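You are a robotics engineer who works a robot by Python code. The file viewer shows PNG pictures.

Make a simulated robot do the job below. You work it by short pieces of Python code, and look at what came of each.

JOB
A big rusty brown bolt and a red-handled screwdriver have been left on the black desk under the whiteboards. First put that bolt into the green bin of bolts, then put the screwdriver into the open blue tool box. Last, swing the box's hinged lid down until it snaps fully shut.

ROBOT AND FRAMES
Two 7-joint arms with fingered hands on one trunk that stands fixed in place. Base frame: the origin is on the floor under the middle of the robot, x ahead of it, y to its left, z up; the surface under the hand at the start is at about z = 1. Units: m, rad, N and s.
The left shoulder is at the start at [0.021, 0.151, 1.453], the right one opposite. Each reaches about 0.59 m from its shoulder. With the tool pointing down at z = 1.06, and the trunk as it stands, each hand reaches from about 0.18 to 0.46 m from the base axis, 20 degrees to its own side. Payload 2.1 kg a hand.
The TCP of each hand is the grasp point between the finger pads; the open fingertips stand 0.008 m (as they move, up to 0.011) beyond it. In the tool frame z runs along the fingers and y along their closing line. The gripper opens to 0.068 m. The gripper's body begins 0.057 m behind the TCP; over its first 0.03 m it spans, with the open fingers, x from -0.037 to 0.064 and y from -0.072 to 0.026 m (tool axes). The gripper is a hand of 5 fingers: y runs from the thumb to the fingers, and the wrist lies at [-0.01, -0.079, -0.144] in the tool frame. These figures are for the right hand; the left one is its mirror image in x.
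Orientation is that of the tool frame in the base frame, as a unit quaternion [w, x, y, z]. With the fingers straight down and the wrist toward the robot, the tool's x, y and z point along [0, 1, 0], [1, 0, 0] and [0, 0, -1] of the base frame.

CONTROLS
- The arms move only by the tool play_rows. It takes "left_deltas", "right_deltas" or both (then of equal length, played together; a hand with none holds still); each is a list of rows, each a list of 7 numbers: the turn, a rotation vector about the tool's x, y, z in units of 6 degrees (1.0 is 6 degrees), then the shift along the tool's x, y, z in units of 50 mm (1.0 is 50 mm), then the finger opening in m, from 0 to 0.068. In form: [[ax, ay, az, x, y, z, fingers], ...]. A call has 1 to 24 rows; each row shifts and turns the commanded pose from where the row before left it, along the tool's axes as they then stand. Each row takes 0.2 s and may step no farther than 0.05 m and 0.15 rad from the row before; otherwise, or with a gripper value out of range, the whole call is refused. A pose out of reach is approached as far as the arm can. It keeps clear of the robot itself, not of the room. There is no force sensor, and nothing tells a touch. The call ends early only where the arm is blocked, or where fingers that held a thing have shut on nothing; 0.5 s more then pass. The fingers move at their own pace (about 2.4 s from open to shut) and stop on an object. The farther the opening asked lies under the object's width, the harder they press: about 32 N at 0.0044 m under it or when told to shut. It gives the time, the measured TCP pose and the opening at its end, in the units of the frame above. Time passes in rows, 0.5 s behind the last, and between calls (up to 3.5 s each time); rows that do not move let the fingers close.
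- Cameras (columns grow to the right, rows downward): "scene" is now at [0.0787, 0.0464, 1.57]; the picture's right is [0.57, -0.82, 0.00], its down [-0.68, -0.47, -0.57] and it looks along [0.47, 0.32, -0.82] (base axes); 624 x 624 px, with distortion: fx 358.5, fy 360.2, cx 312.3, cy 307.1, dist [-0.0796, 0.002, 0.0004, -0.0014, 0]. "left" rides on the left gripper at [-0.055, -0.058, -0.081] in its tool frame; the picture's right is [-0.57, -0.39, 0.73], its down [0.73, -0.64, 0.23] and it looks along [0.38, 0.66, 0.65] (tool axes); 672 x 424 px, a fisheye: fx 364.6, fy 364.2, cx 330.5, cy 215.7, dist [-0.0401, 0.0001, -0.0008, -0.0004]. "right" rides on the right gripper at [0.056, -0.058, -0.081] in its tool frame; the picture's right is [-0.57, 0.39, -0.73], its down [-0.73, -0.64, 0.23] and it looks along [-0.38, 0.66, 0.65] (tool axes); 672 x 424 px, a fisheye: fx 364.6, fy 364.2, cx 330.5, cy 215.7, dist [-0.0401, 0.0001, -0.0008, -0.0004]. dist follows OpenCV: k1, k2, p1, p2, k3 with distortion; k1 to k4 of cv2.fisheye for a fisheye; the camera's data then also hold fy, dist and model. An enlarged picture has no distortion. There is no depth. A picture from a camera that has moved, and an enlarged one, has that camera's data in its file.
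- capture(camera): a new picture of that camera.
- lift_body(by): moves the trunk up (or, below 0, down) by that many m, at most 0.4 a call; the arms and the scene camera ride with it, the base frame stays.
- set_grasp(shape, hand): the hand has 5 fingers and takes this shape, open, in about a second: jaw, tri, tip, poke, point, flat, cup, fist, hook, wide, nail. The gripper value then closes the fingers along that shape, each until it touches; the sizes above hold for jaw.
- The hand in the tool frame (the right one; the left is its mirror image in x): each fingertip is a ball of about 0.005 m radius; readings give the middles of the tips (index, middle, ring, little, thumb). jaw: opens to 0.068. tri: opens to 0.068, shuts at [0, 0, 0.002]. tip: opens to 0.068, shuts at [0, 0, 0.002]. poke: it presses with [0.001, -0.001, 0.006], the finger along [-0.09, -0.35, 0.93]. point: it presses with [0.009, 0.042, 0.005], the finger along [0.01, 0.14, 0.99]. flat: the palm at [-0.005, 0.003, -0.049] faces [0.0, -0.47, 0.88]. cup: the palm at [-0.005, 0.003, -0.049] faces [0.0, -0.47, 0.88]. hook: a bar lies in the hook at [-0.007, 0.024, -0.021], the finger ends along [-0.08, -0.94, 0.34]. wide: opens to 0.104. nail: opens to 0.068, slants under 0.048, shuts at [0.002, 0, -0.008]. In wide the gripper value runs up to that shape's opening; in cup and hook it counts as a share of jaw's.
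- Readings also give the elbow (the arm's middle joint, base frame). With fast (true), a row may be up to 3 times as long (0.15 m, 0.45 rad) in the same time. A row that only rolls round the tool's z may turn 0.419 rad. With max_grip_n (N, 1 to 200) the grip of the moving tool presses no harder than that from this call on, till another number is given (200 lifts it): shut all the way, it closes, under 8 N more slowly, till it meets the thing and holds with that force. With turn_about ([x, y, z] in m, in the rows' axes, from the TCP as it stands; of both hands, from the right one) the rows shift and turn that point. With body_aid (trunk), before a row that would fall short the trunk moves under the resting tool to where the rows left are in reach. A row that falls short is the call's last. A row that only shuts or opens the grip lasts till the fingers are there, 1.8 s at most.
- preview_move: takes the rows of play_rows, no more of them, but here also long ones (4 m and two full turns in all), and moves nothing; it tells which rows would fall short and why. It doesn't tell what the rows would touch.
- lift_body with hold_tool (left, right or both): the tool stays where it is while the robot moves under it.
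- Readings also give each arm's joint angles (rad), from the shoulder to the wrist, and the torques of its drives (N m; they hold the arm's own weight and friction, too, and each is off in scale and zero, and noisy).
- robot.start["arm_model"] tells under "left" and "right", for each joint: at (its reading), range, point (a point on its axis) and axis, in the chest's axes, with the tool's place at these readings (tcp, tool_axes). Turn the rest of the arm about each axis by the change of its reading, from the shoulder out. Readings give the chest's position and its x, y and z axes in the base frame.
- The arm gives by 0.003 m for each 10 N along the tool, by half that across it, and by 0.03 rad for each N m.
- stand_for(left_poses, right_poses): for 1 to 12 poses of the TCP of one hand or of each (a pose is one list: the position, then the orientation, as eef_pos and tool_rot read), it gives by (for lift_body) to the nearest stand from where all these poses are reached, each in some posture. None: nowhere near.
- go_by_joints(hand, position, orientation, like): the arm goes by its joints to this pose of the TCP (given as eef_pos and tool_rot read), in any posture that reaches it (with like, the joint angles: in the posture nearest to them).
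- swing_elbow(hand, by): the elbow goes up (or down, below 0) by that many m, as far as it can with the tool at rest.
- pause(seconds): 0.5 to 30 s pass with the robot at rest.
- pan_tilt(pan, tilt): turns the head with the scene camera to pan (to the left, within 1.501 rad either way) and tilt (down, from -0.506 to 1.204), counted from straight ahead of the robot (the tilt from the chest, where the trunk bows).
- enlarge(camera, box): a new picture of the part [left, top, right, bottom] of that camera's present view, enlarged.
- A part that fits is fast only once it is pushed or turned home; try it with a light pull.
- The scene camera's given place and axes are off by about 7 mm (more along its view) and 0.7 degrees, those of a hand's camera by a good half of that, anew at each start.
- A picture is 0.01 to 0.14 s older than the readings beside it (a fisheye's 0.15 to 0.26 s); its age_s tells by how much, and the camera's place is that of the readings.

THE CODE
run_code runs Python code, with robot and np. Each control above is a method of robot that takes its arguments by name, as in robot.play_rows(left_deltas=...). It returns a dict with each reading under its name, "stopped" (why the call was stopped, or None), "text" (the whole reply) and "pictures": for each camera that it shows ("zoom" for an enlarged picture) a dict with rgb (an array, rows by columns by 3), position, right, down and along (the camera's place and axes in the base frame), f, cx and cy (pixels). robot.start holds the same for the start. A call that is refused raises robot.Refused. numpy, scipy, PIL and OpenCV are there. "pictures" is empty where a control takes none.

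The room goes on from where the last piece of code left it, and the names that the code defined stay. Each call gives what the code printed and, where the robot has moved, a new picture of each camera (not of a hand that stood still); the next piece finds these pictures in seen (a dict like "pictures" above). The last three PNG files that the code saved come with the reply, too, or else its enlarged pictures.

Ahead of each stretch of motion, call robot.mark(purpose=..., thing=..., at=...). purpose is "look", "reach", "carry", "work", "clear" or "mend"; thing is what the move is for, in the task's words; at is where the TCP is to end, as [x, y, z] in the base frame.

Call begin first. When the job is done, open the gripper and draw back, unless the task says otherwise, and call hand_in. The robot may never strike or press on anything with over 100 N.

Request:
begin()

```text
The code runs in /workdir/runs/start0.
t: 0.0
left_eef_pos: [0.2529, 0.2992, 1.5107]
left_tool_rot: [0.0, 0.707, 0.707, 0.0]
left_gripper_width: 0.0674
left_shape: jaw
left_fingertips: [[-0.0038, 0.0377, 0.0025], [0.007, 0.0392, 0.0028], [0.0181, 0.0393, 0.0], [0.0284, 0.0369, -0.0116], [0.0003, -0.039, 0.0019]]
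left_joint angles: [0.323, 1.854, 0.447, 1.84, 1.855, -1.599, 0.38]
left_joint torques: [2.13, 4.22, 2.1, -0.85, -0.11, 0.17, -0.02]
left_elbow: [0.0176, 0.3547, 1.5283]
right_eef_pos: [0.2517, 0.042, 1.5209]
right_tool_rot: [0.0, 0.707, 0.707, -0.001]
right_gripper_width: 0.0681
right_shape: jaw
right_fingertips: [[0.0043, 0.0378, 0.0016], [-0.0072, 0.0391, 0.0026], [-0.0181, 0.0382, 0.0001], [-0.0276, 0.0373, -0.012], [0.0, -0.0388, 0.0009]]
right_joint angles: [2.241, 0.157, -1.232, 1.71, -1.503, 1.906, -1.574]
right_joint torques: [4.11, 1.11, 1.8, -1.0, -0.21, -0.02, 0.04]
right_elbow: [0.189, -0.161, 1.5963]
trunk travel left (down, up): [-0.692, 0.212]
chest position: [0.0053, 0.0021, 1.454]
chest axes: [[1.0, -0.0002, -0.0075], [0.0002, 1.0, -0.002], [0.0075, 0.002, 1.0]]
head pan, tilt: [0.6, 0.963]
at 0 s; pictures: scene, right, left
```

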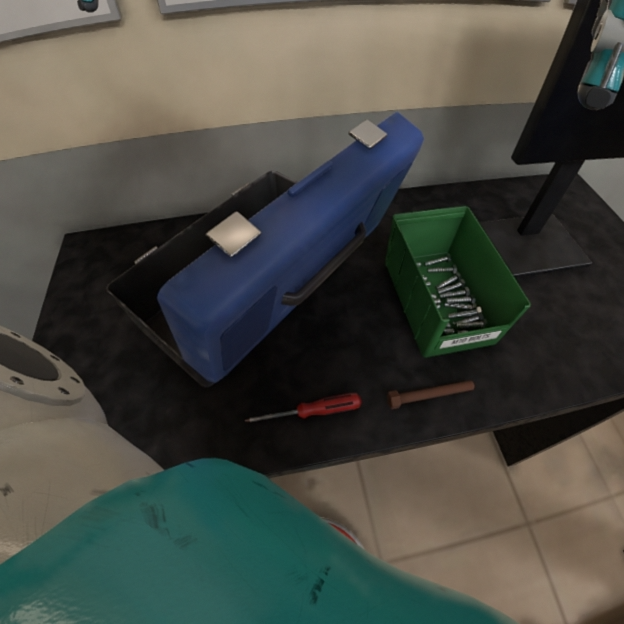

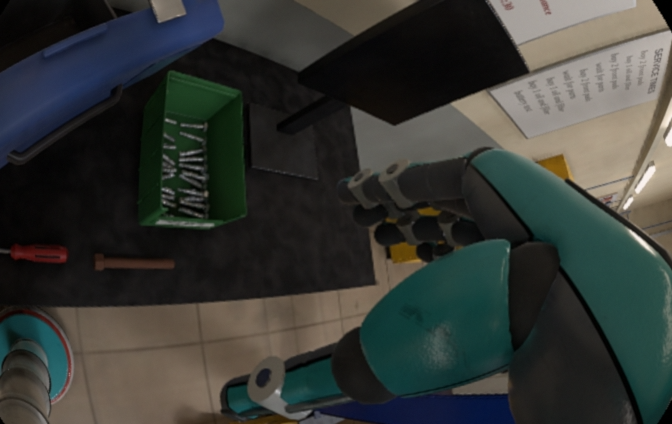

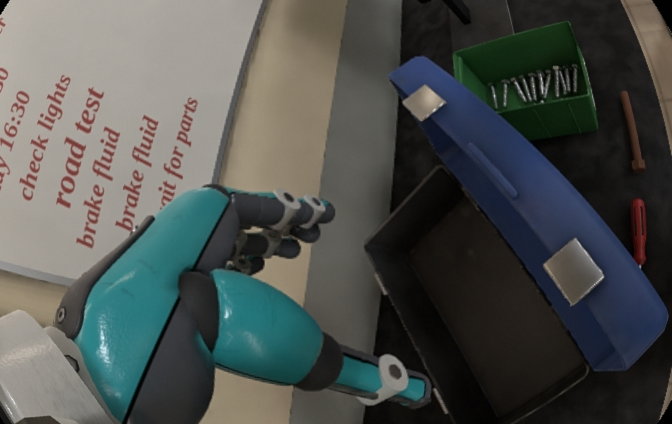

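```python
s=robot.start
print(s.keys())
for k,p in s['pictures'].items():
    print(k,{a:(b if a!='rgb' else b.shape) for a,b in p.items()})
import json
print(json.dumps(s['arm_model'],default=str))
from PIL import Image
for k,p in s['pictures'].items():
    Image.fromarray(p['rgb']).resize((p['rgb'].shape[1]*2,p['rgb'].shape[0]*2),Image.LANCZOS).save(k+'0.png')
```

```text
dict_keys(['stopped', 'text', 't', 'left_eef_pos', 'left_tool_rot', 'left_gripper_width', 'left_shape', 'left_fingertips', 'left_joint angles', 'left_joint torques', 'left_elbow', 'right_eef_pos', 'right_tool_rot', 'right_gripper_width', 'right_shape', 'right_fingertips', 'right_joint angles', 'right_joint torques', 'right_elbow', 'trunk travel left (down, up)', 'chest position', 'chest axes', 'head pan, tilt', 'pictures', 'arm_model'])
scene {'position': array([0.0787, 0.0464, 1.57  ]), 'right': array([ 5.654e-01, -8.248e-01,  2.000e-04]), 'down': array([-0.6792, -0.4657, -0.5674]), 'along': array([ 0.4681,  0.3206, -0.8235]), 'f': 358.5, 'cx': 312.3, 'cy': 307.1, 'fy': 360.2, 'dist': array([-0.0796,  0.002 ,  0.0004, -0.0014,  0.    ]), 'model': 'radial', 'age_s': 0.042, 'rgb': (624, 624, 3)}
right {'position': array([0.1943, 0.0975, 1.6007]), 'right': array([ 0.3873, -0.5658,  0.728 ]), 'down': array([-0.6408, -0.7329, -0.2288]), 'along': array([ 0.6628, -0.3778, -0.6464]), 'f': 364.6, 'cx': 330.5, 'cy': 215.7, 'fy': 364.2, 'dist': array([-0.0401,  0.0001, -0.0008, -0.0004]), 'model': 'fisheye', 'age_s': 0.243, 'rgb': (424, 672, 3)}
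left {'position': array([0.1936, 0.2426, 1.5915]), 'right': array([-0.3867, -0.5672, -0.7271]), 'down': array([-0.6406,  0.7324, -0.2307]), 'along': array([ 0.6634,  0.3766, -0.6467]), 'f': 364.6, 'cx': 330.5, 'cy': 215.7, 'fy': 364.2, 'dist': array([-0.0401,  0.0001, -0.0008, -0.0004]), 'model': 'fisheye', 'age_s': 0.159, 'rgb': (424, 672, 3)}
{"left": {"at": [0.32219, 1.85406, 0.44715, 1.83905, 1.85528, -1.59785, 0.37961], "range": [[-1.15192, 2.96706], [-0.40143, 2.56563], [-2.56563, 2.56563], [0.03491, 2.51327], [-2.86234, 2.86234], [-2.00713, 2.00713], [-3.00197, 3.00197]], "point": [[0.0162, 0.0887, 0.0004], [0.0162, 0.1479, 0.0005], [0.0104, 0.2108, 0.018], [0.0151, 0.3544, 0.0761], [0.0642, 0.353, 0.125], [0.1629, 0.302, 0.2053], [0.1964, 0.3021, 0.1617]], "axis": [[0.0, -1.0, -0.002], [0.9477, -0.0006, 0.3191], [0.0892, -0.9596, -0.2668], [0.6861, 0.2534, -0.682], [-0.7199, 0.3722, -0.5859], [-0.2937, -0.9281, -0.2287], [-0.6092, -0.0026, 0.793]], "slides": [false, false, false, false, false, false, false], "tcp": [0.2434, 0.2926, 0.0622], "tool_axes": [[-0.0002, 1.0, 0.0032], [1.0, 0.0002, 0.0092], [0.0092, 0.0032, -1.0]]}, "right": {"at": [2.2417, 0.15691, -1.23238, 1.70955, -1.50255, 1.90538, -1.57359], "range": [[-1.15192, 2.96706], [-0.40143, 2.56563], [-2.56563, 2.56563], [0.03491, 2.51327], [-2.86234, 2.86234], [-2.00713, 2.00713], [-3.00197, 3.00197]], "point": [[0.0162, -0.0946, 0.0], [0.0162, -0.1538, -0.0001], [0.0668, -0.1641, 0.0403], [0.1825, -0.1646, 0.1434], [0.1888, -0.1044, 0.1771], [0.1617, 0.025, 0.2134], [0.1952, 0.0251, 0.1698]], "axis": [[0.0, -1.0, -0.002], [0.6237, 0.0016, -0.7816], [0.772, -0.1575, 0.6157], [-0.6289, -0.3294, 0.7043], [-0.1978, 0.9438, 0.2648], [-0.793, 0.0047, -0.6092], [0.6092, 0.0022, -0.793]], "slides": [false, false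, false, false, false, false, false], "tcp": [0.2423, 0.0353, 0.0704], "tool_axes": [[0.0002, 1.0, 0.003], [1.0, -0.0002, 0.0092], [0.0092, 0.003, -1.0]]}}
at 0 s; pictures: scene0.png, right0.png, left0.png
```

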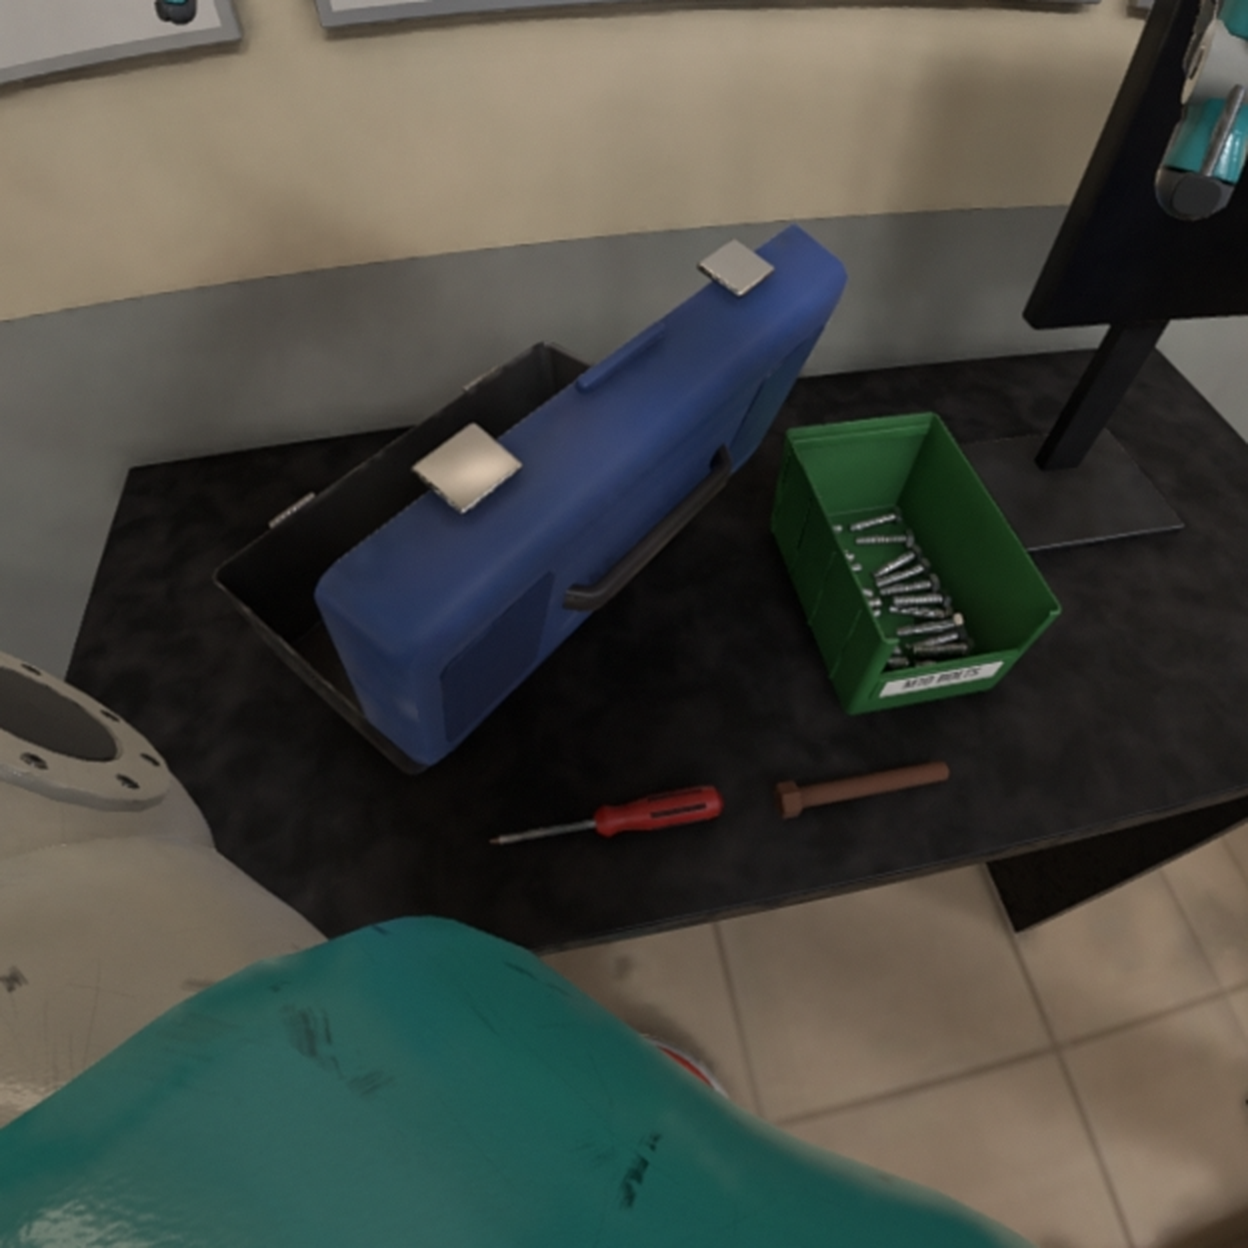

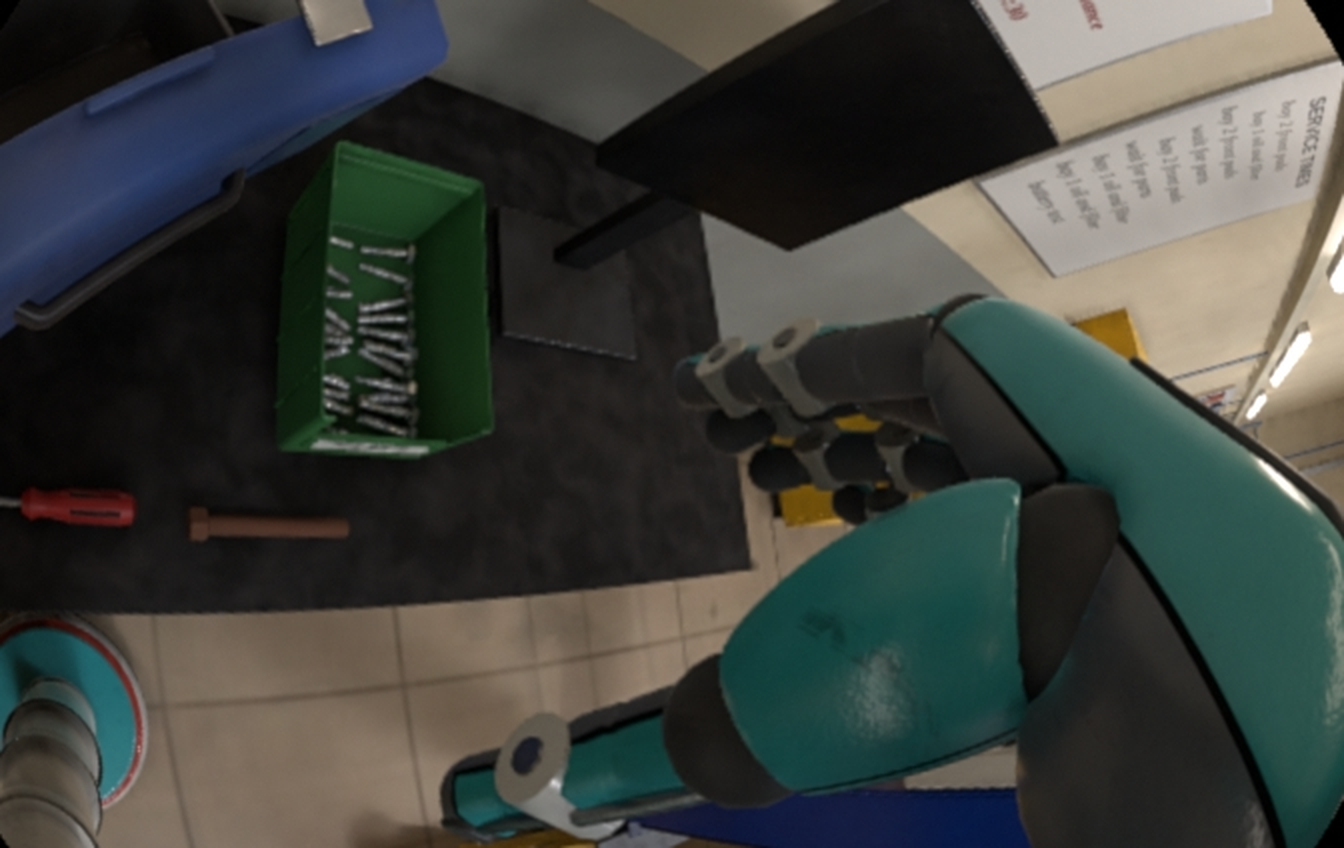

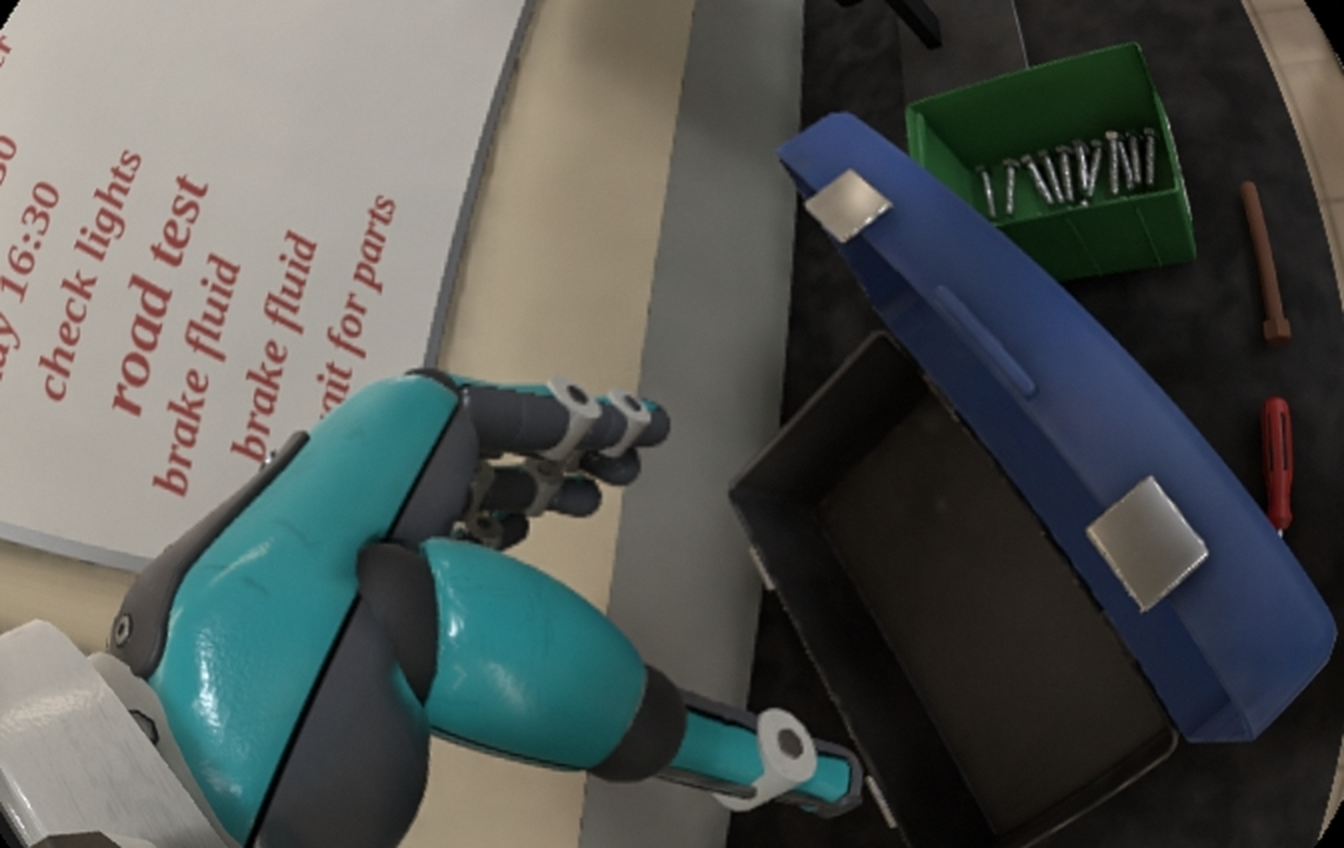

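```python
import cv2
from scipy.spatial.transform import Rotation as Rot
np.set_printoptions(precision=4,suppress=True,linewidth=160)
def camR(p):
    R=np.stack([p['right'],p['down'],p['along']],1).astype(float)
    u,_,vt=np.linalg.svd(R); return u@vt
def ray(p,uv):
    K=np.array([[p['f'],0,p['cx']],[0,p.get('fy',p['f']),p['cy']],[0,0,1.]])
    pt=np.array([[uv]],float)
    m=p.get('model')
    if m=='fisheye': n=cv2.fisheye.undistortPoints(pt,K,np.array(p['dist'],float))[0,0]
    elif m=='radial': n=cv2.undistortPointsIter(pt,K,np.array(p['dist'],float),None,None,(3,100,1e-9))[0,0]
    else: n=np.array([(uv[0]-p['cx'])/K[0,0],(uv[1]-p['cy'])/K[1,1]])
    d=camR(p)@np.array([n[0],n[1],1.]); return np.array(p['position'],float),d/np.linalg.norm(d)
def proj(p,X):
    X=np.atleast_2d(np.array(X,float))
    K=np.array([[p['f'],0,p['cx']],[0,p.get('fy',p['f']),p['cy']],[0,0,1.]])
    c=(X-p['position'])@camR(p)
    m=p.get('model')
    if m=='fisheye':
        r=np.hypot(c[:,0],c[:,1]); th=np.arctan2(r,c[:,2]); k=p['dist']
        td=th*(1+k[0]*th**2+k[1]*th**4+k[2]*th**6+k[3]*th**8)
        return np.stack([K[0,0]*td*c[:,0]/r+K[0,2],K[1,1]*td*c[:,1]/r+K[1,2]],1)
    d=np.array(p['dist'],float) if m=='radial' else np.zeros(5)
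    return cv2.projectPoints(c,np.zeros(3),np.zeros(3),K,d)[0][:,0]
def onz(p,uv,z):
    o,d=ray(p,uv); return o+d*(z-o[2])/d[2]
def tri(obs):
    A=np.zeros((3,3));b=np.zeros(3)
    rs=[ray(p,uv) for p,uv in obs]
    for o,d in rs:
        M=np.eye(3)-np.outer(d,d);A+=M;b+=M@o
    X=np.linalg.solve(A,b)
    return X,[round(float(np.linalg.norm(np.cross(X-o,d))),4) for o,d in rs]
S0,R0,L0=[s['pictures'][k] for k in('scene','right','left')]
h=lambda u,v:((u+.5)/2-.5,(v+.5)/2-.5)
pts={
'bolt tip':[(S0,h(947,771)),(R0,h(348,528)),(L0,h(1248,184))],
'bolt head':[(S0,h(788,799)),(R0,h(198,524)),(L0,h(1277,331))],
'sd butt':[(S0,h(720,801)),(R0,h(134,509)),(L0,h(1275,399))],
'sd neck':[(S0,h(597,822)),(R0,h(22,503)),(L0,h(1280,530))],
'bin BL':[(S0,h(788,431)),(R0,h(339,142))],
'bin BR':[(S0,h(934,413)),(R0,h(483,183)),(L0,h(908,106))],
'bin FR top':[(S0,h(1059,609)),(R0,h(492,430)),(L0,h(1138,44))],
'bin FL bottom':[(S0,h(851,714)),(R0,h(279,449)),(L0,h(1195,260))],
'latch far':[(S0,h(736,267)),(L0,h(848,206))],
'latch near':[(S0,h(467,467)),(L0,h(1147,543))],
'latch far c':[(S0,h(740,295)),(R0,h(316,45)),(L0,h(891,206))],
'box far corner':[(S0,h(541,344)),(L0,h(731,491))],
'box near hinge corner':[(S0,h(416,772)),(L0,h(1178,745))],
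'lid far top':[(S0,h(795,226)),(L0,h(780,152))],
'catch far':[(S0,h(483,379)),(L0,h(762,568))],
'catch near':[(S0,h(292,510)),(L0,h(880,802))],
'mon base':[(S0,h(1183,526)),(R0,h(635,358))],
'mon corner':[(S0,h(1027,322)),(R0,h(598,160))],
}
for k,o in pts.items(): print(k,*tri(o))
```

```text
bolt tip [ 0.4299 -0.0435  0.9851] [0.0099, 0.0085, 0.0043]
bolt head [0.3273 0.0607 0.9944] [0.0081, 0.0081, 0.0022]
sd butt [0.2936 0.1076 0.997 ] [0.0087, 0.0092, 0.0017]
sd neck [0.2213 0.1798 1.0015] [0.0077, 0.0087, 0.0014]
bin BL [0.6117 0.2273 1.1013] [0.0074, 0.0074]
bin BR [0.6956 0.1152 1.1195] [0.0083, 0.0086, 0.0079]
bin FR top [ 0.5324 -0.052   1.1135] [0.0094, 0.0063, 0.0077]
bin FL bottom [0.4344 0.0518 0.9812] [0.011, 0.0084, 0.0051]
latch far [0.4642 0.2326 1.3291] [0.0064, 0.0064]
latch near [0.242  0.2521 1.3287] [0.0018, 0.0018]
latch far c [0.4422 0.2209 1.3292] [0.0078, 0.0063, 0.0066]
box far corner [0.5621 0.4856 1.1224] [0.0021, 0.0021]
box near hinge corner [0.1637 0.3398 0.9817] [0.0119, 0.0119]
lid far top [0.5441 0.2298 1.3231] [0.0071, 0.0071]
catch far [0.4865 0.5012 1.1193] [0.0032, 0.0032]
catch near [0.2632 0.5222 1.1183] [0.0006, 0.0006]
mon base [ 0.8928 -0.1854  0.97  ] [0.008, 0.008]
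mon corner [0.7534 0.0713 1.2071] [0.0038, 0.0038]
at 0 s; pictures: none, as the robot has not moved
```

```python
Z1=robot.enlarge(camera='scene',box=[235,280,495,540])['pictures']['zoom']
Z2=robot.enlarge(camera='scene',box=[95,80,435,420])['pictures']['zoom']
Z3=robot.enlarge(camera='left',box=[340,40,672,424])['pictures']['zoom']
for z in (Z1,Z2,Z3): print({a:(b if a!='rgb' else b.shape) for a,b in z.items()})
```

```text
{'position': array([0.0787, 0.0464, 1.57  ]), 'right': array([ 0.5654, -0.8248,  0.0002]), 'down': array([-0.6792, -0.4657, -0.5674]), 'along': array([ 0.4681,  0.3206, -0.8235]), 'f': 813.1, 'cx': 181.7, 'cy': 63.4, 'age_s': 0.042, 'rgb': (624, 624, 3)}
{'position': array([0.0787, 0.0464, 1.57  ]), 'right': array([ 0.5654, -0.8248,  0.0002]), 'down': array([-0.6792, -0.4657, -0.5674]), 'along': array([ 0.4681,  0.3206, -0.8235]), 'f': 619.1, 'cx': 401.4, 'cy': 420.5, 'age_s': 0.042, 'rgb': (624, 624, 3)}
{'position': array([0.1936, 0.2426, 1.5915]), 'right': array([-0.3867, -0.5672, -0.7271]), 'down': array([-0.6406,  0.7324, -0.2307]), 'along': array([ 0.6634,  0.3766, -0.6467]), 'f': 219.0, 'cx': 202.4, 'cy': 202.4, 'age_s': 0.159, 'rgb': (672, 672, 3)}
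at 0 s; pictures: 002_zoom.png, 003_zoom.png, 004_zoom.png
```

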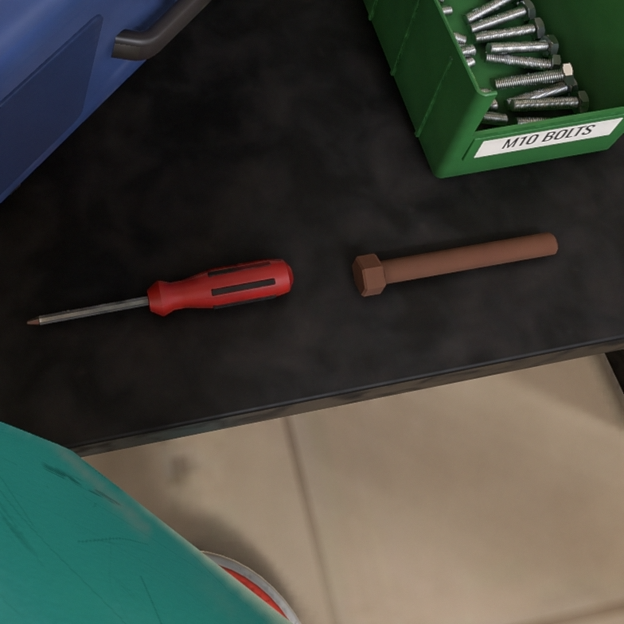

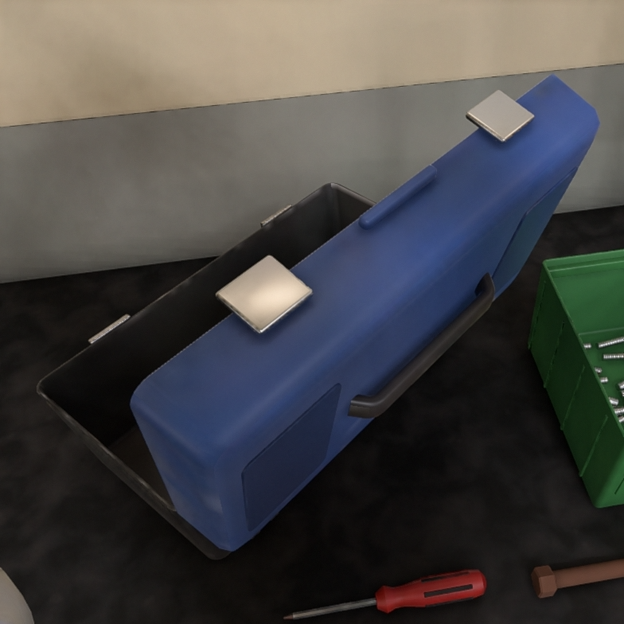

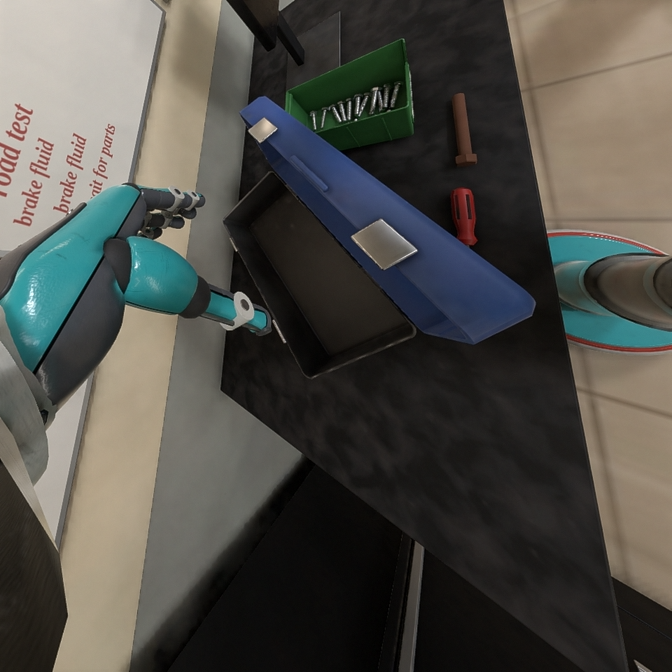

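```python
def zoom(cam,box,name=None,gamma=0.7,scale=1.5):
    z=robot.enlarge(camera=cam,box=box)['pictures']['zoom']
    if name: save(z,name,gamma,scale)
    return z
def save(p,name,gamma=0.7,scale=1.5,pts=None,lines=None):
    im=(255*(p['rgb']/255.)**gamma).astype(np.uint8)
    im=cv2.resize(im,None,fx=scale,fy=scale,interpolation=cv2.INTER_CUBIC)
    f=lambda q:tuple(int(round((c+.5)*scale-.5)) for c in q)
    if pts is not None:
        for q in proj(p,pts):
            if np.all(np.abs(q)<5000): cv2.circle(im,f(q),3,(255,255,0),1)
    if lines is not None:
        for a,b in lines:
            X=np.linspace(a,b,20)
            ok=((X-p['position'])@camR(p))[:,2]>0.02
            q=proj(p,X)
            for i in range(19):
                if ok[i] and ok[i+1] and np.all(np.abs(q[i:i+2])<5000): cv2.line(im,f(q[i]),f(q[i+1]),(255,255,0),1,cv2.LINE_AA)
    Image.fromarray(im).save(name)
ZS1=zoom('scene',[365,190,545,420],'a.png',scale=2)
ZR1=zoom('right',[10,60,260,290],'b.png',scale=2)
ZL1=zoom('left',[440,10,665,280],'c.png',scale=2)
for z in (ZS1,ZR1,ZL1): print({a:(b if a!='rgb' else b.shape) for a,b in z.items() if a in('f','cx','cy','rgb')})
```

```text
{'f': 931.3, 'cx': -74.5, 'cy': 317.9, 'rgb': (624, 624, 3)}
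{'f': 528.3, 'cx': 775.9, 'cy': 443.5, 'rgb': (672, 672, 3)}
{'f': 277.5, 'cx': 76.7, 'cy': 595.0, 'rgb': (672, 672, 3)}
at 0 s; pictures: a.png, b.png, c.png
```

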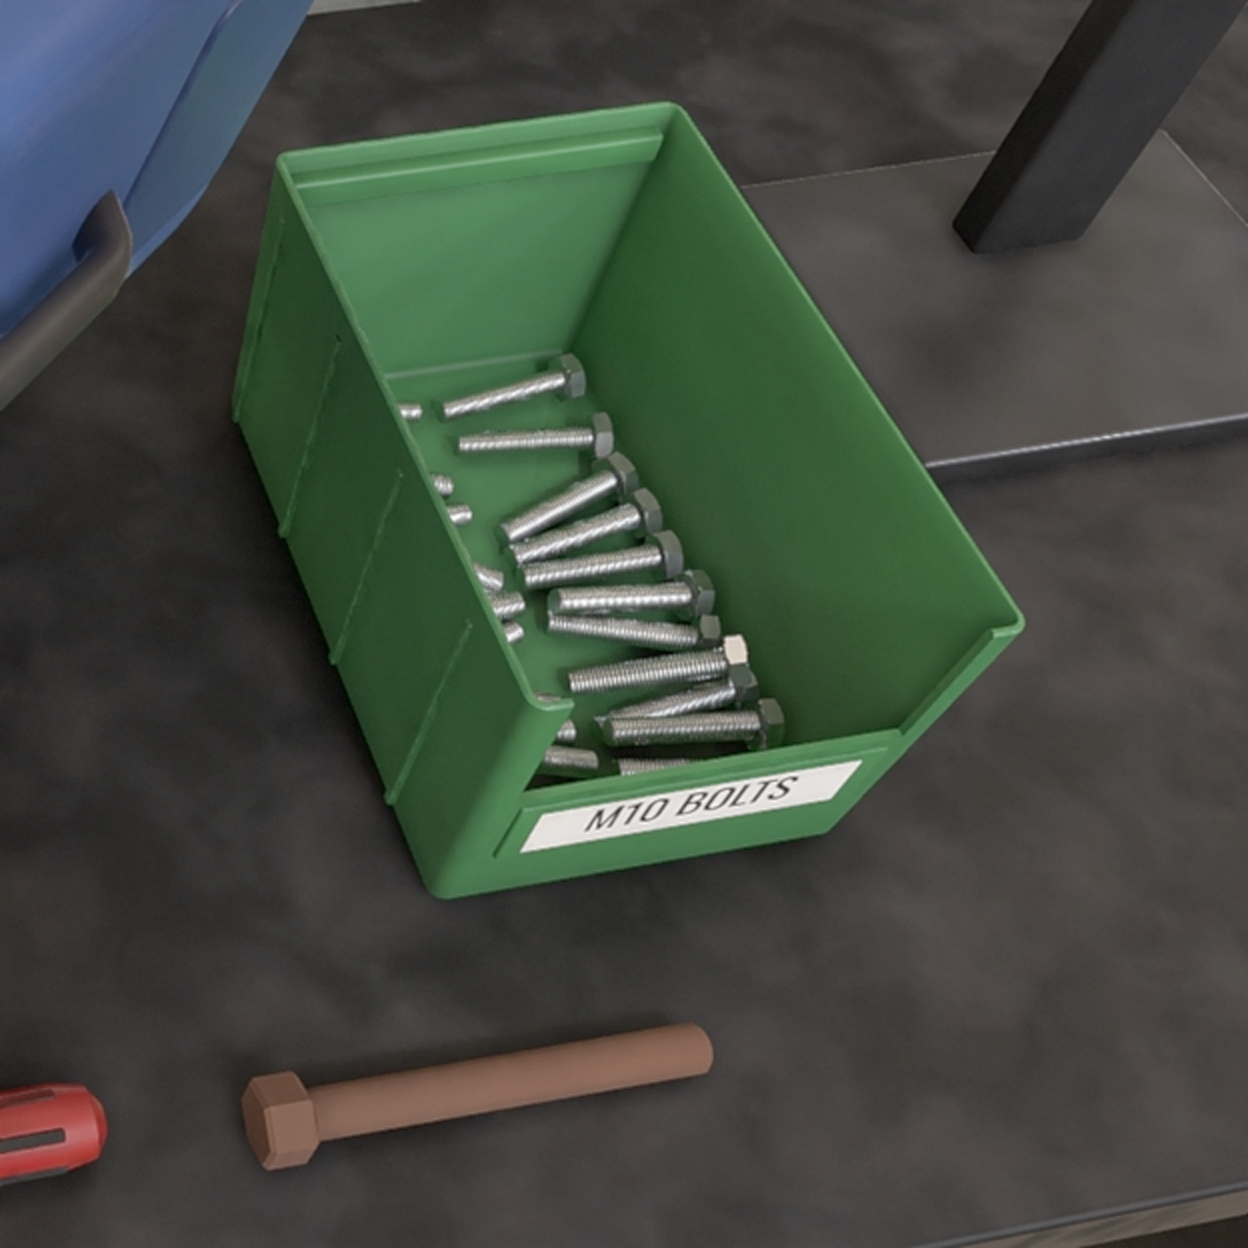

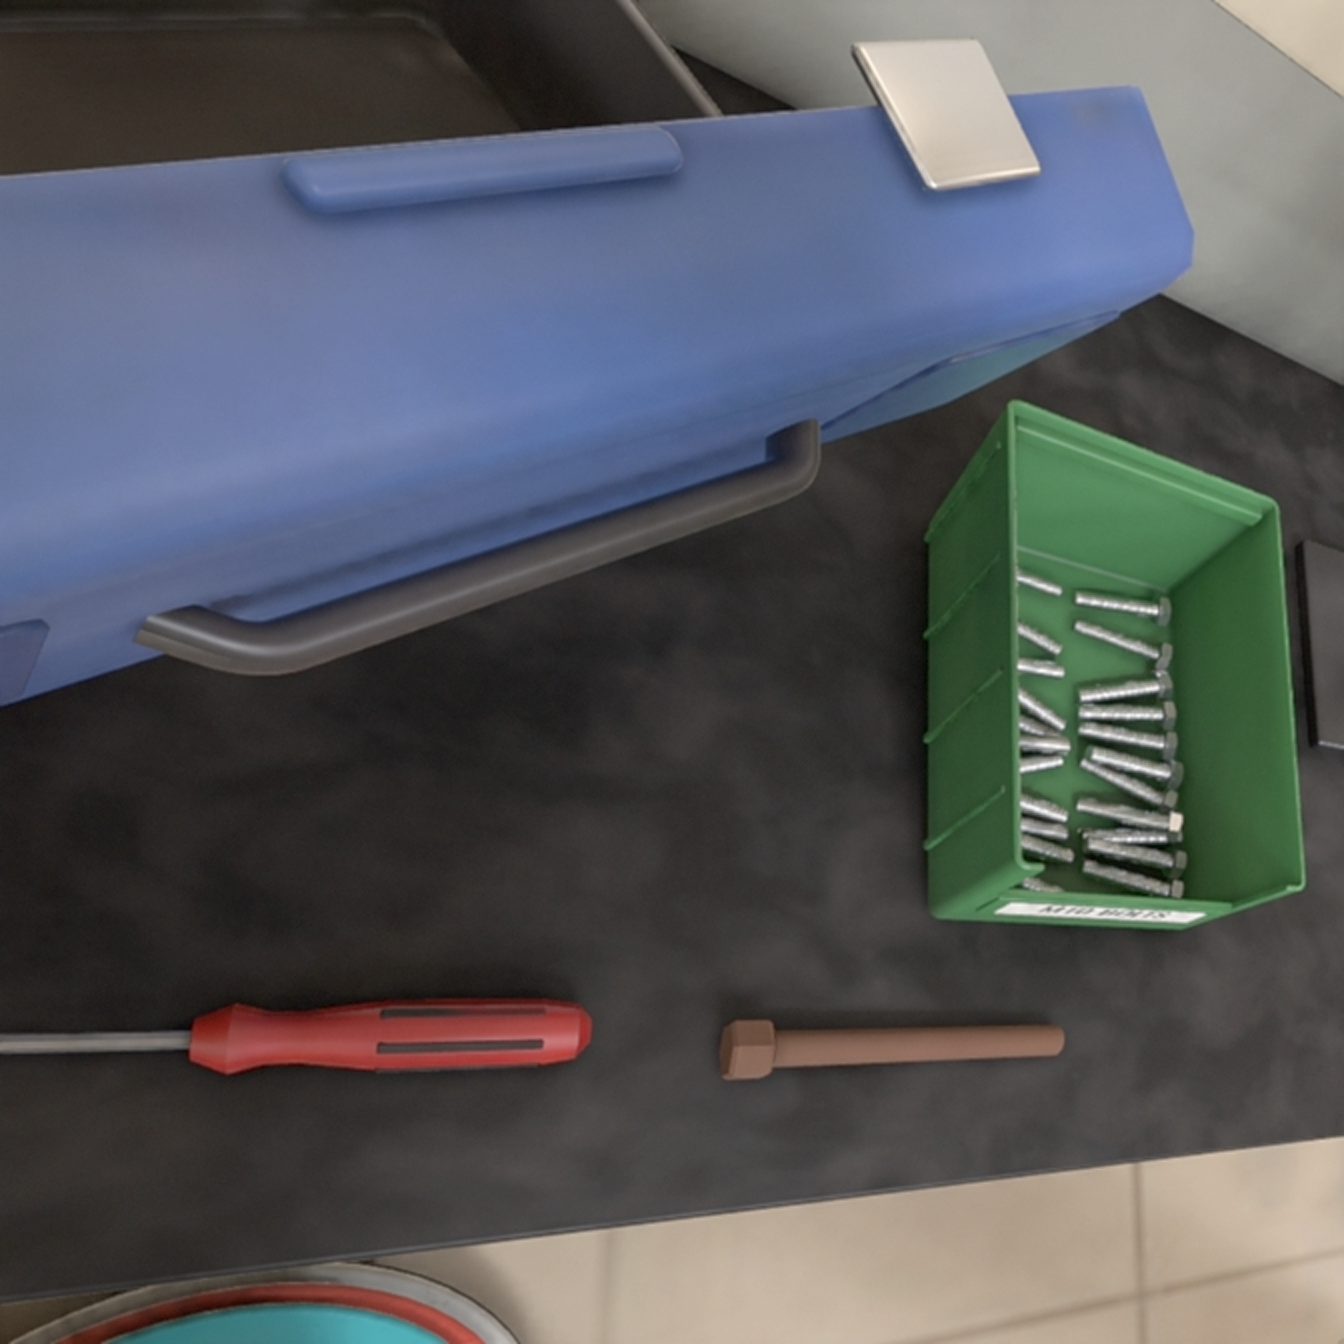

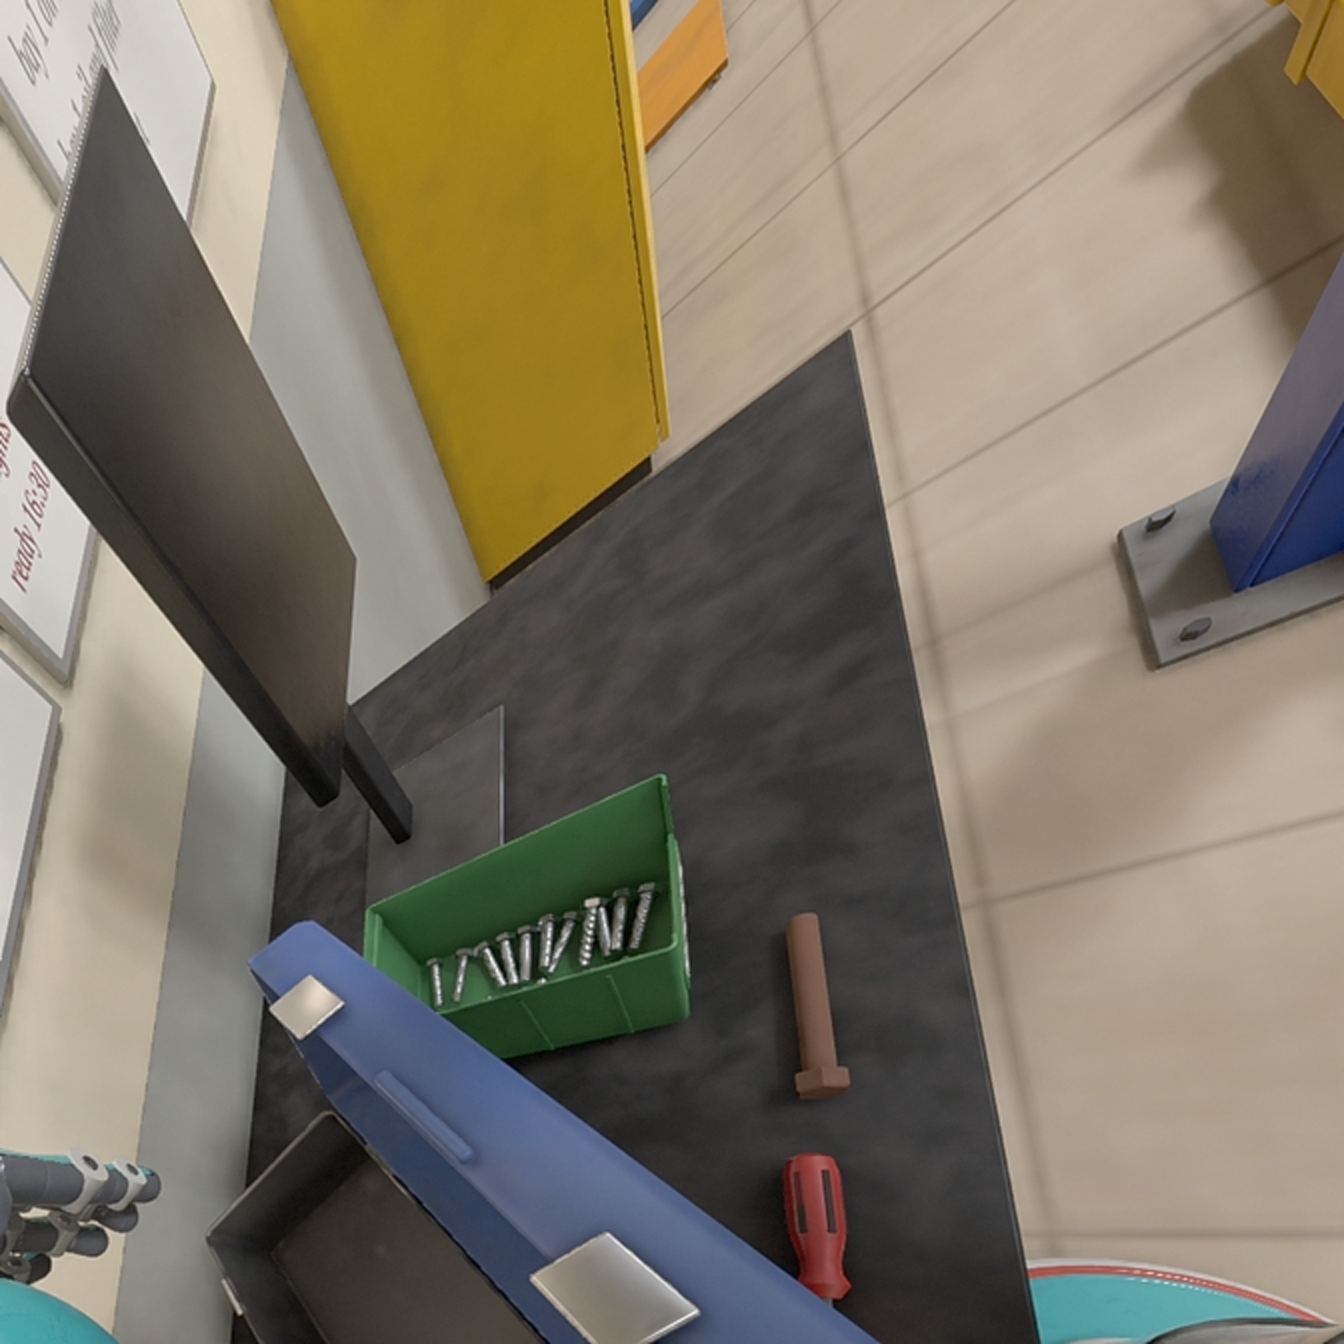

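```python
ZL2=zoom('left',[355,150,560,424],'a.png',scale=2)
ZL3=zoom('left',[380,45,560,225],'b.png',scale=2)
save(Z2,'c.png',scale=2)
for z in (ZL2,ZL3): print({a:(b if a!='rgb' else b.shape) for a,b in z.items() if a in('f','cx','cy','rgb')})
```

```text
{'f': 654.6, 'cx': 21.6, 'cy': 141.7, 'rgb': (672, 672, 3)}
{'f': 961.1, 'cx': -131.5, 'cy': 620.3, 'rgb': (672, 672, 3)}
at 0 s; pictures: a.png, b.png, c.png
```

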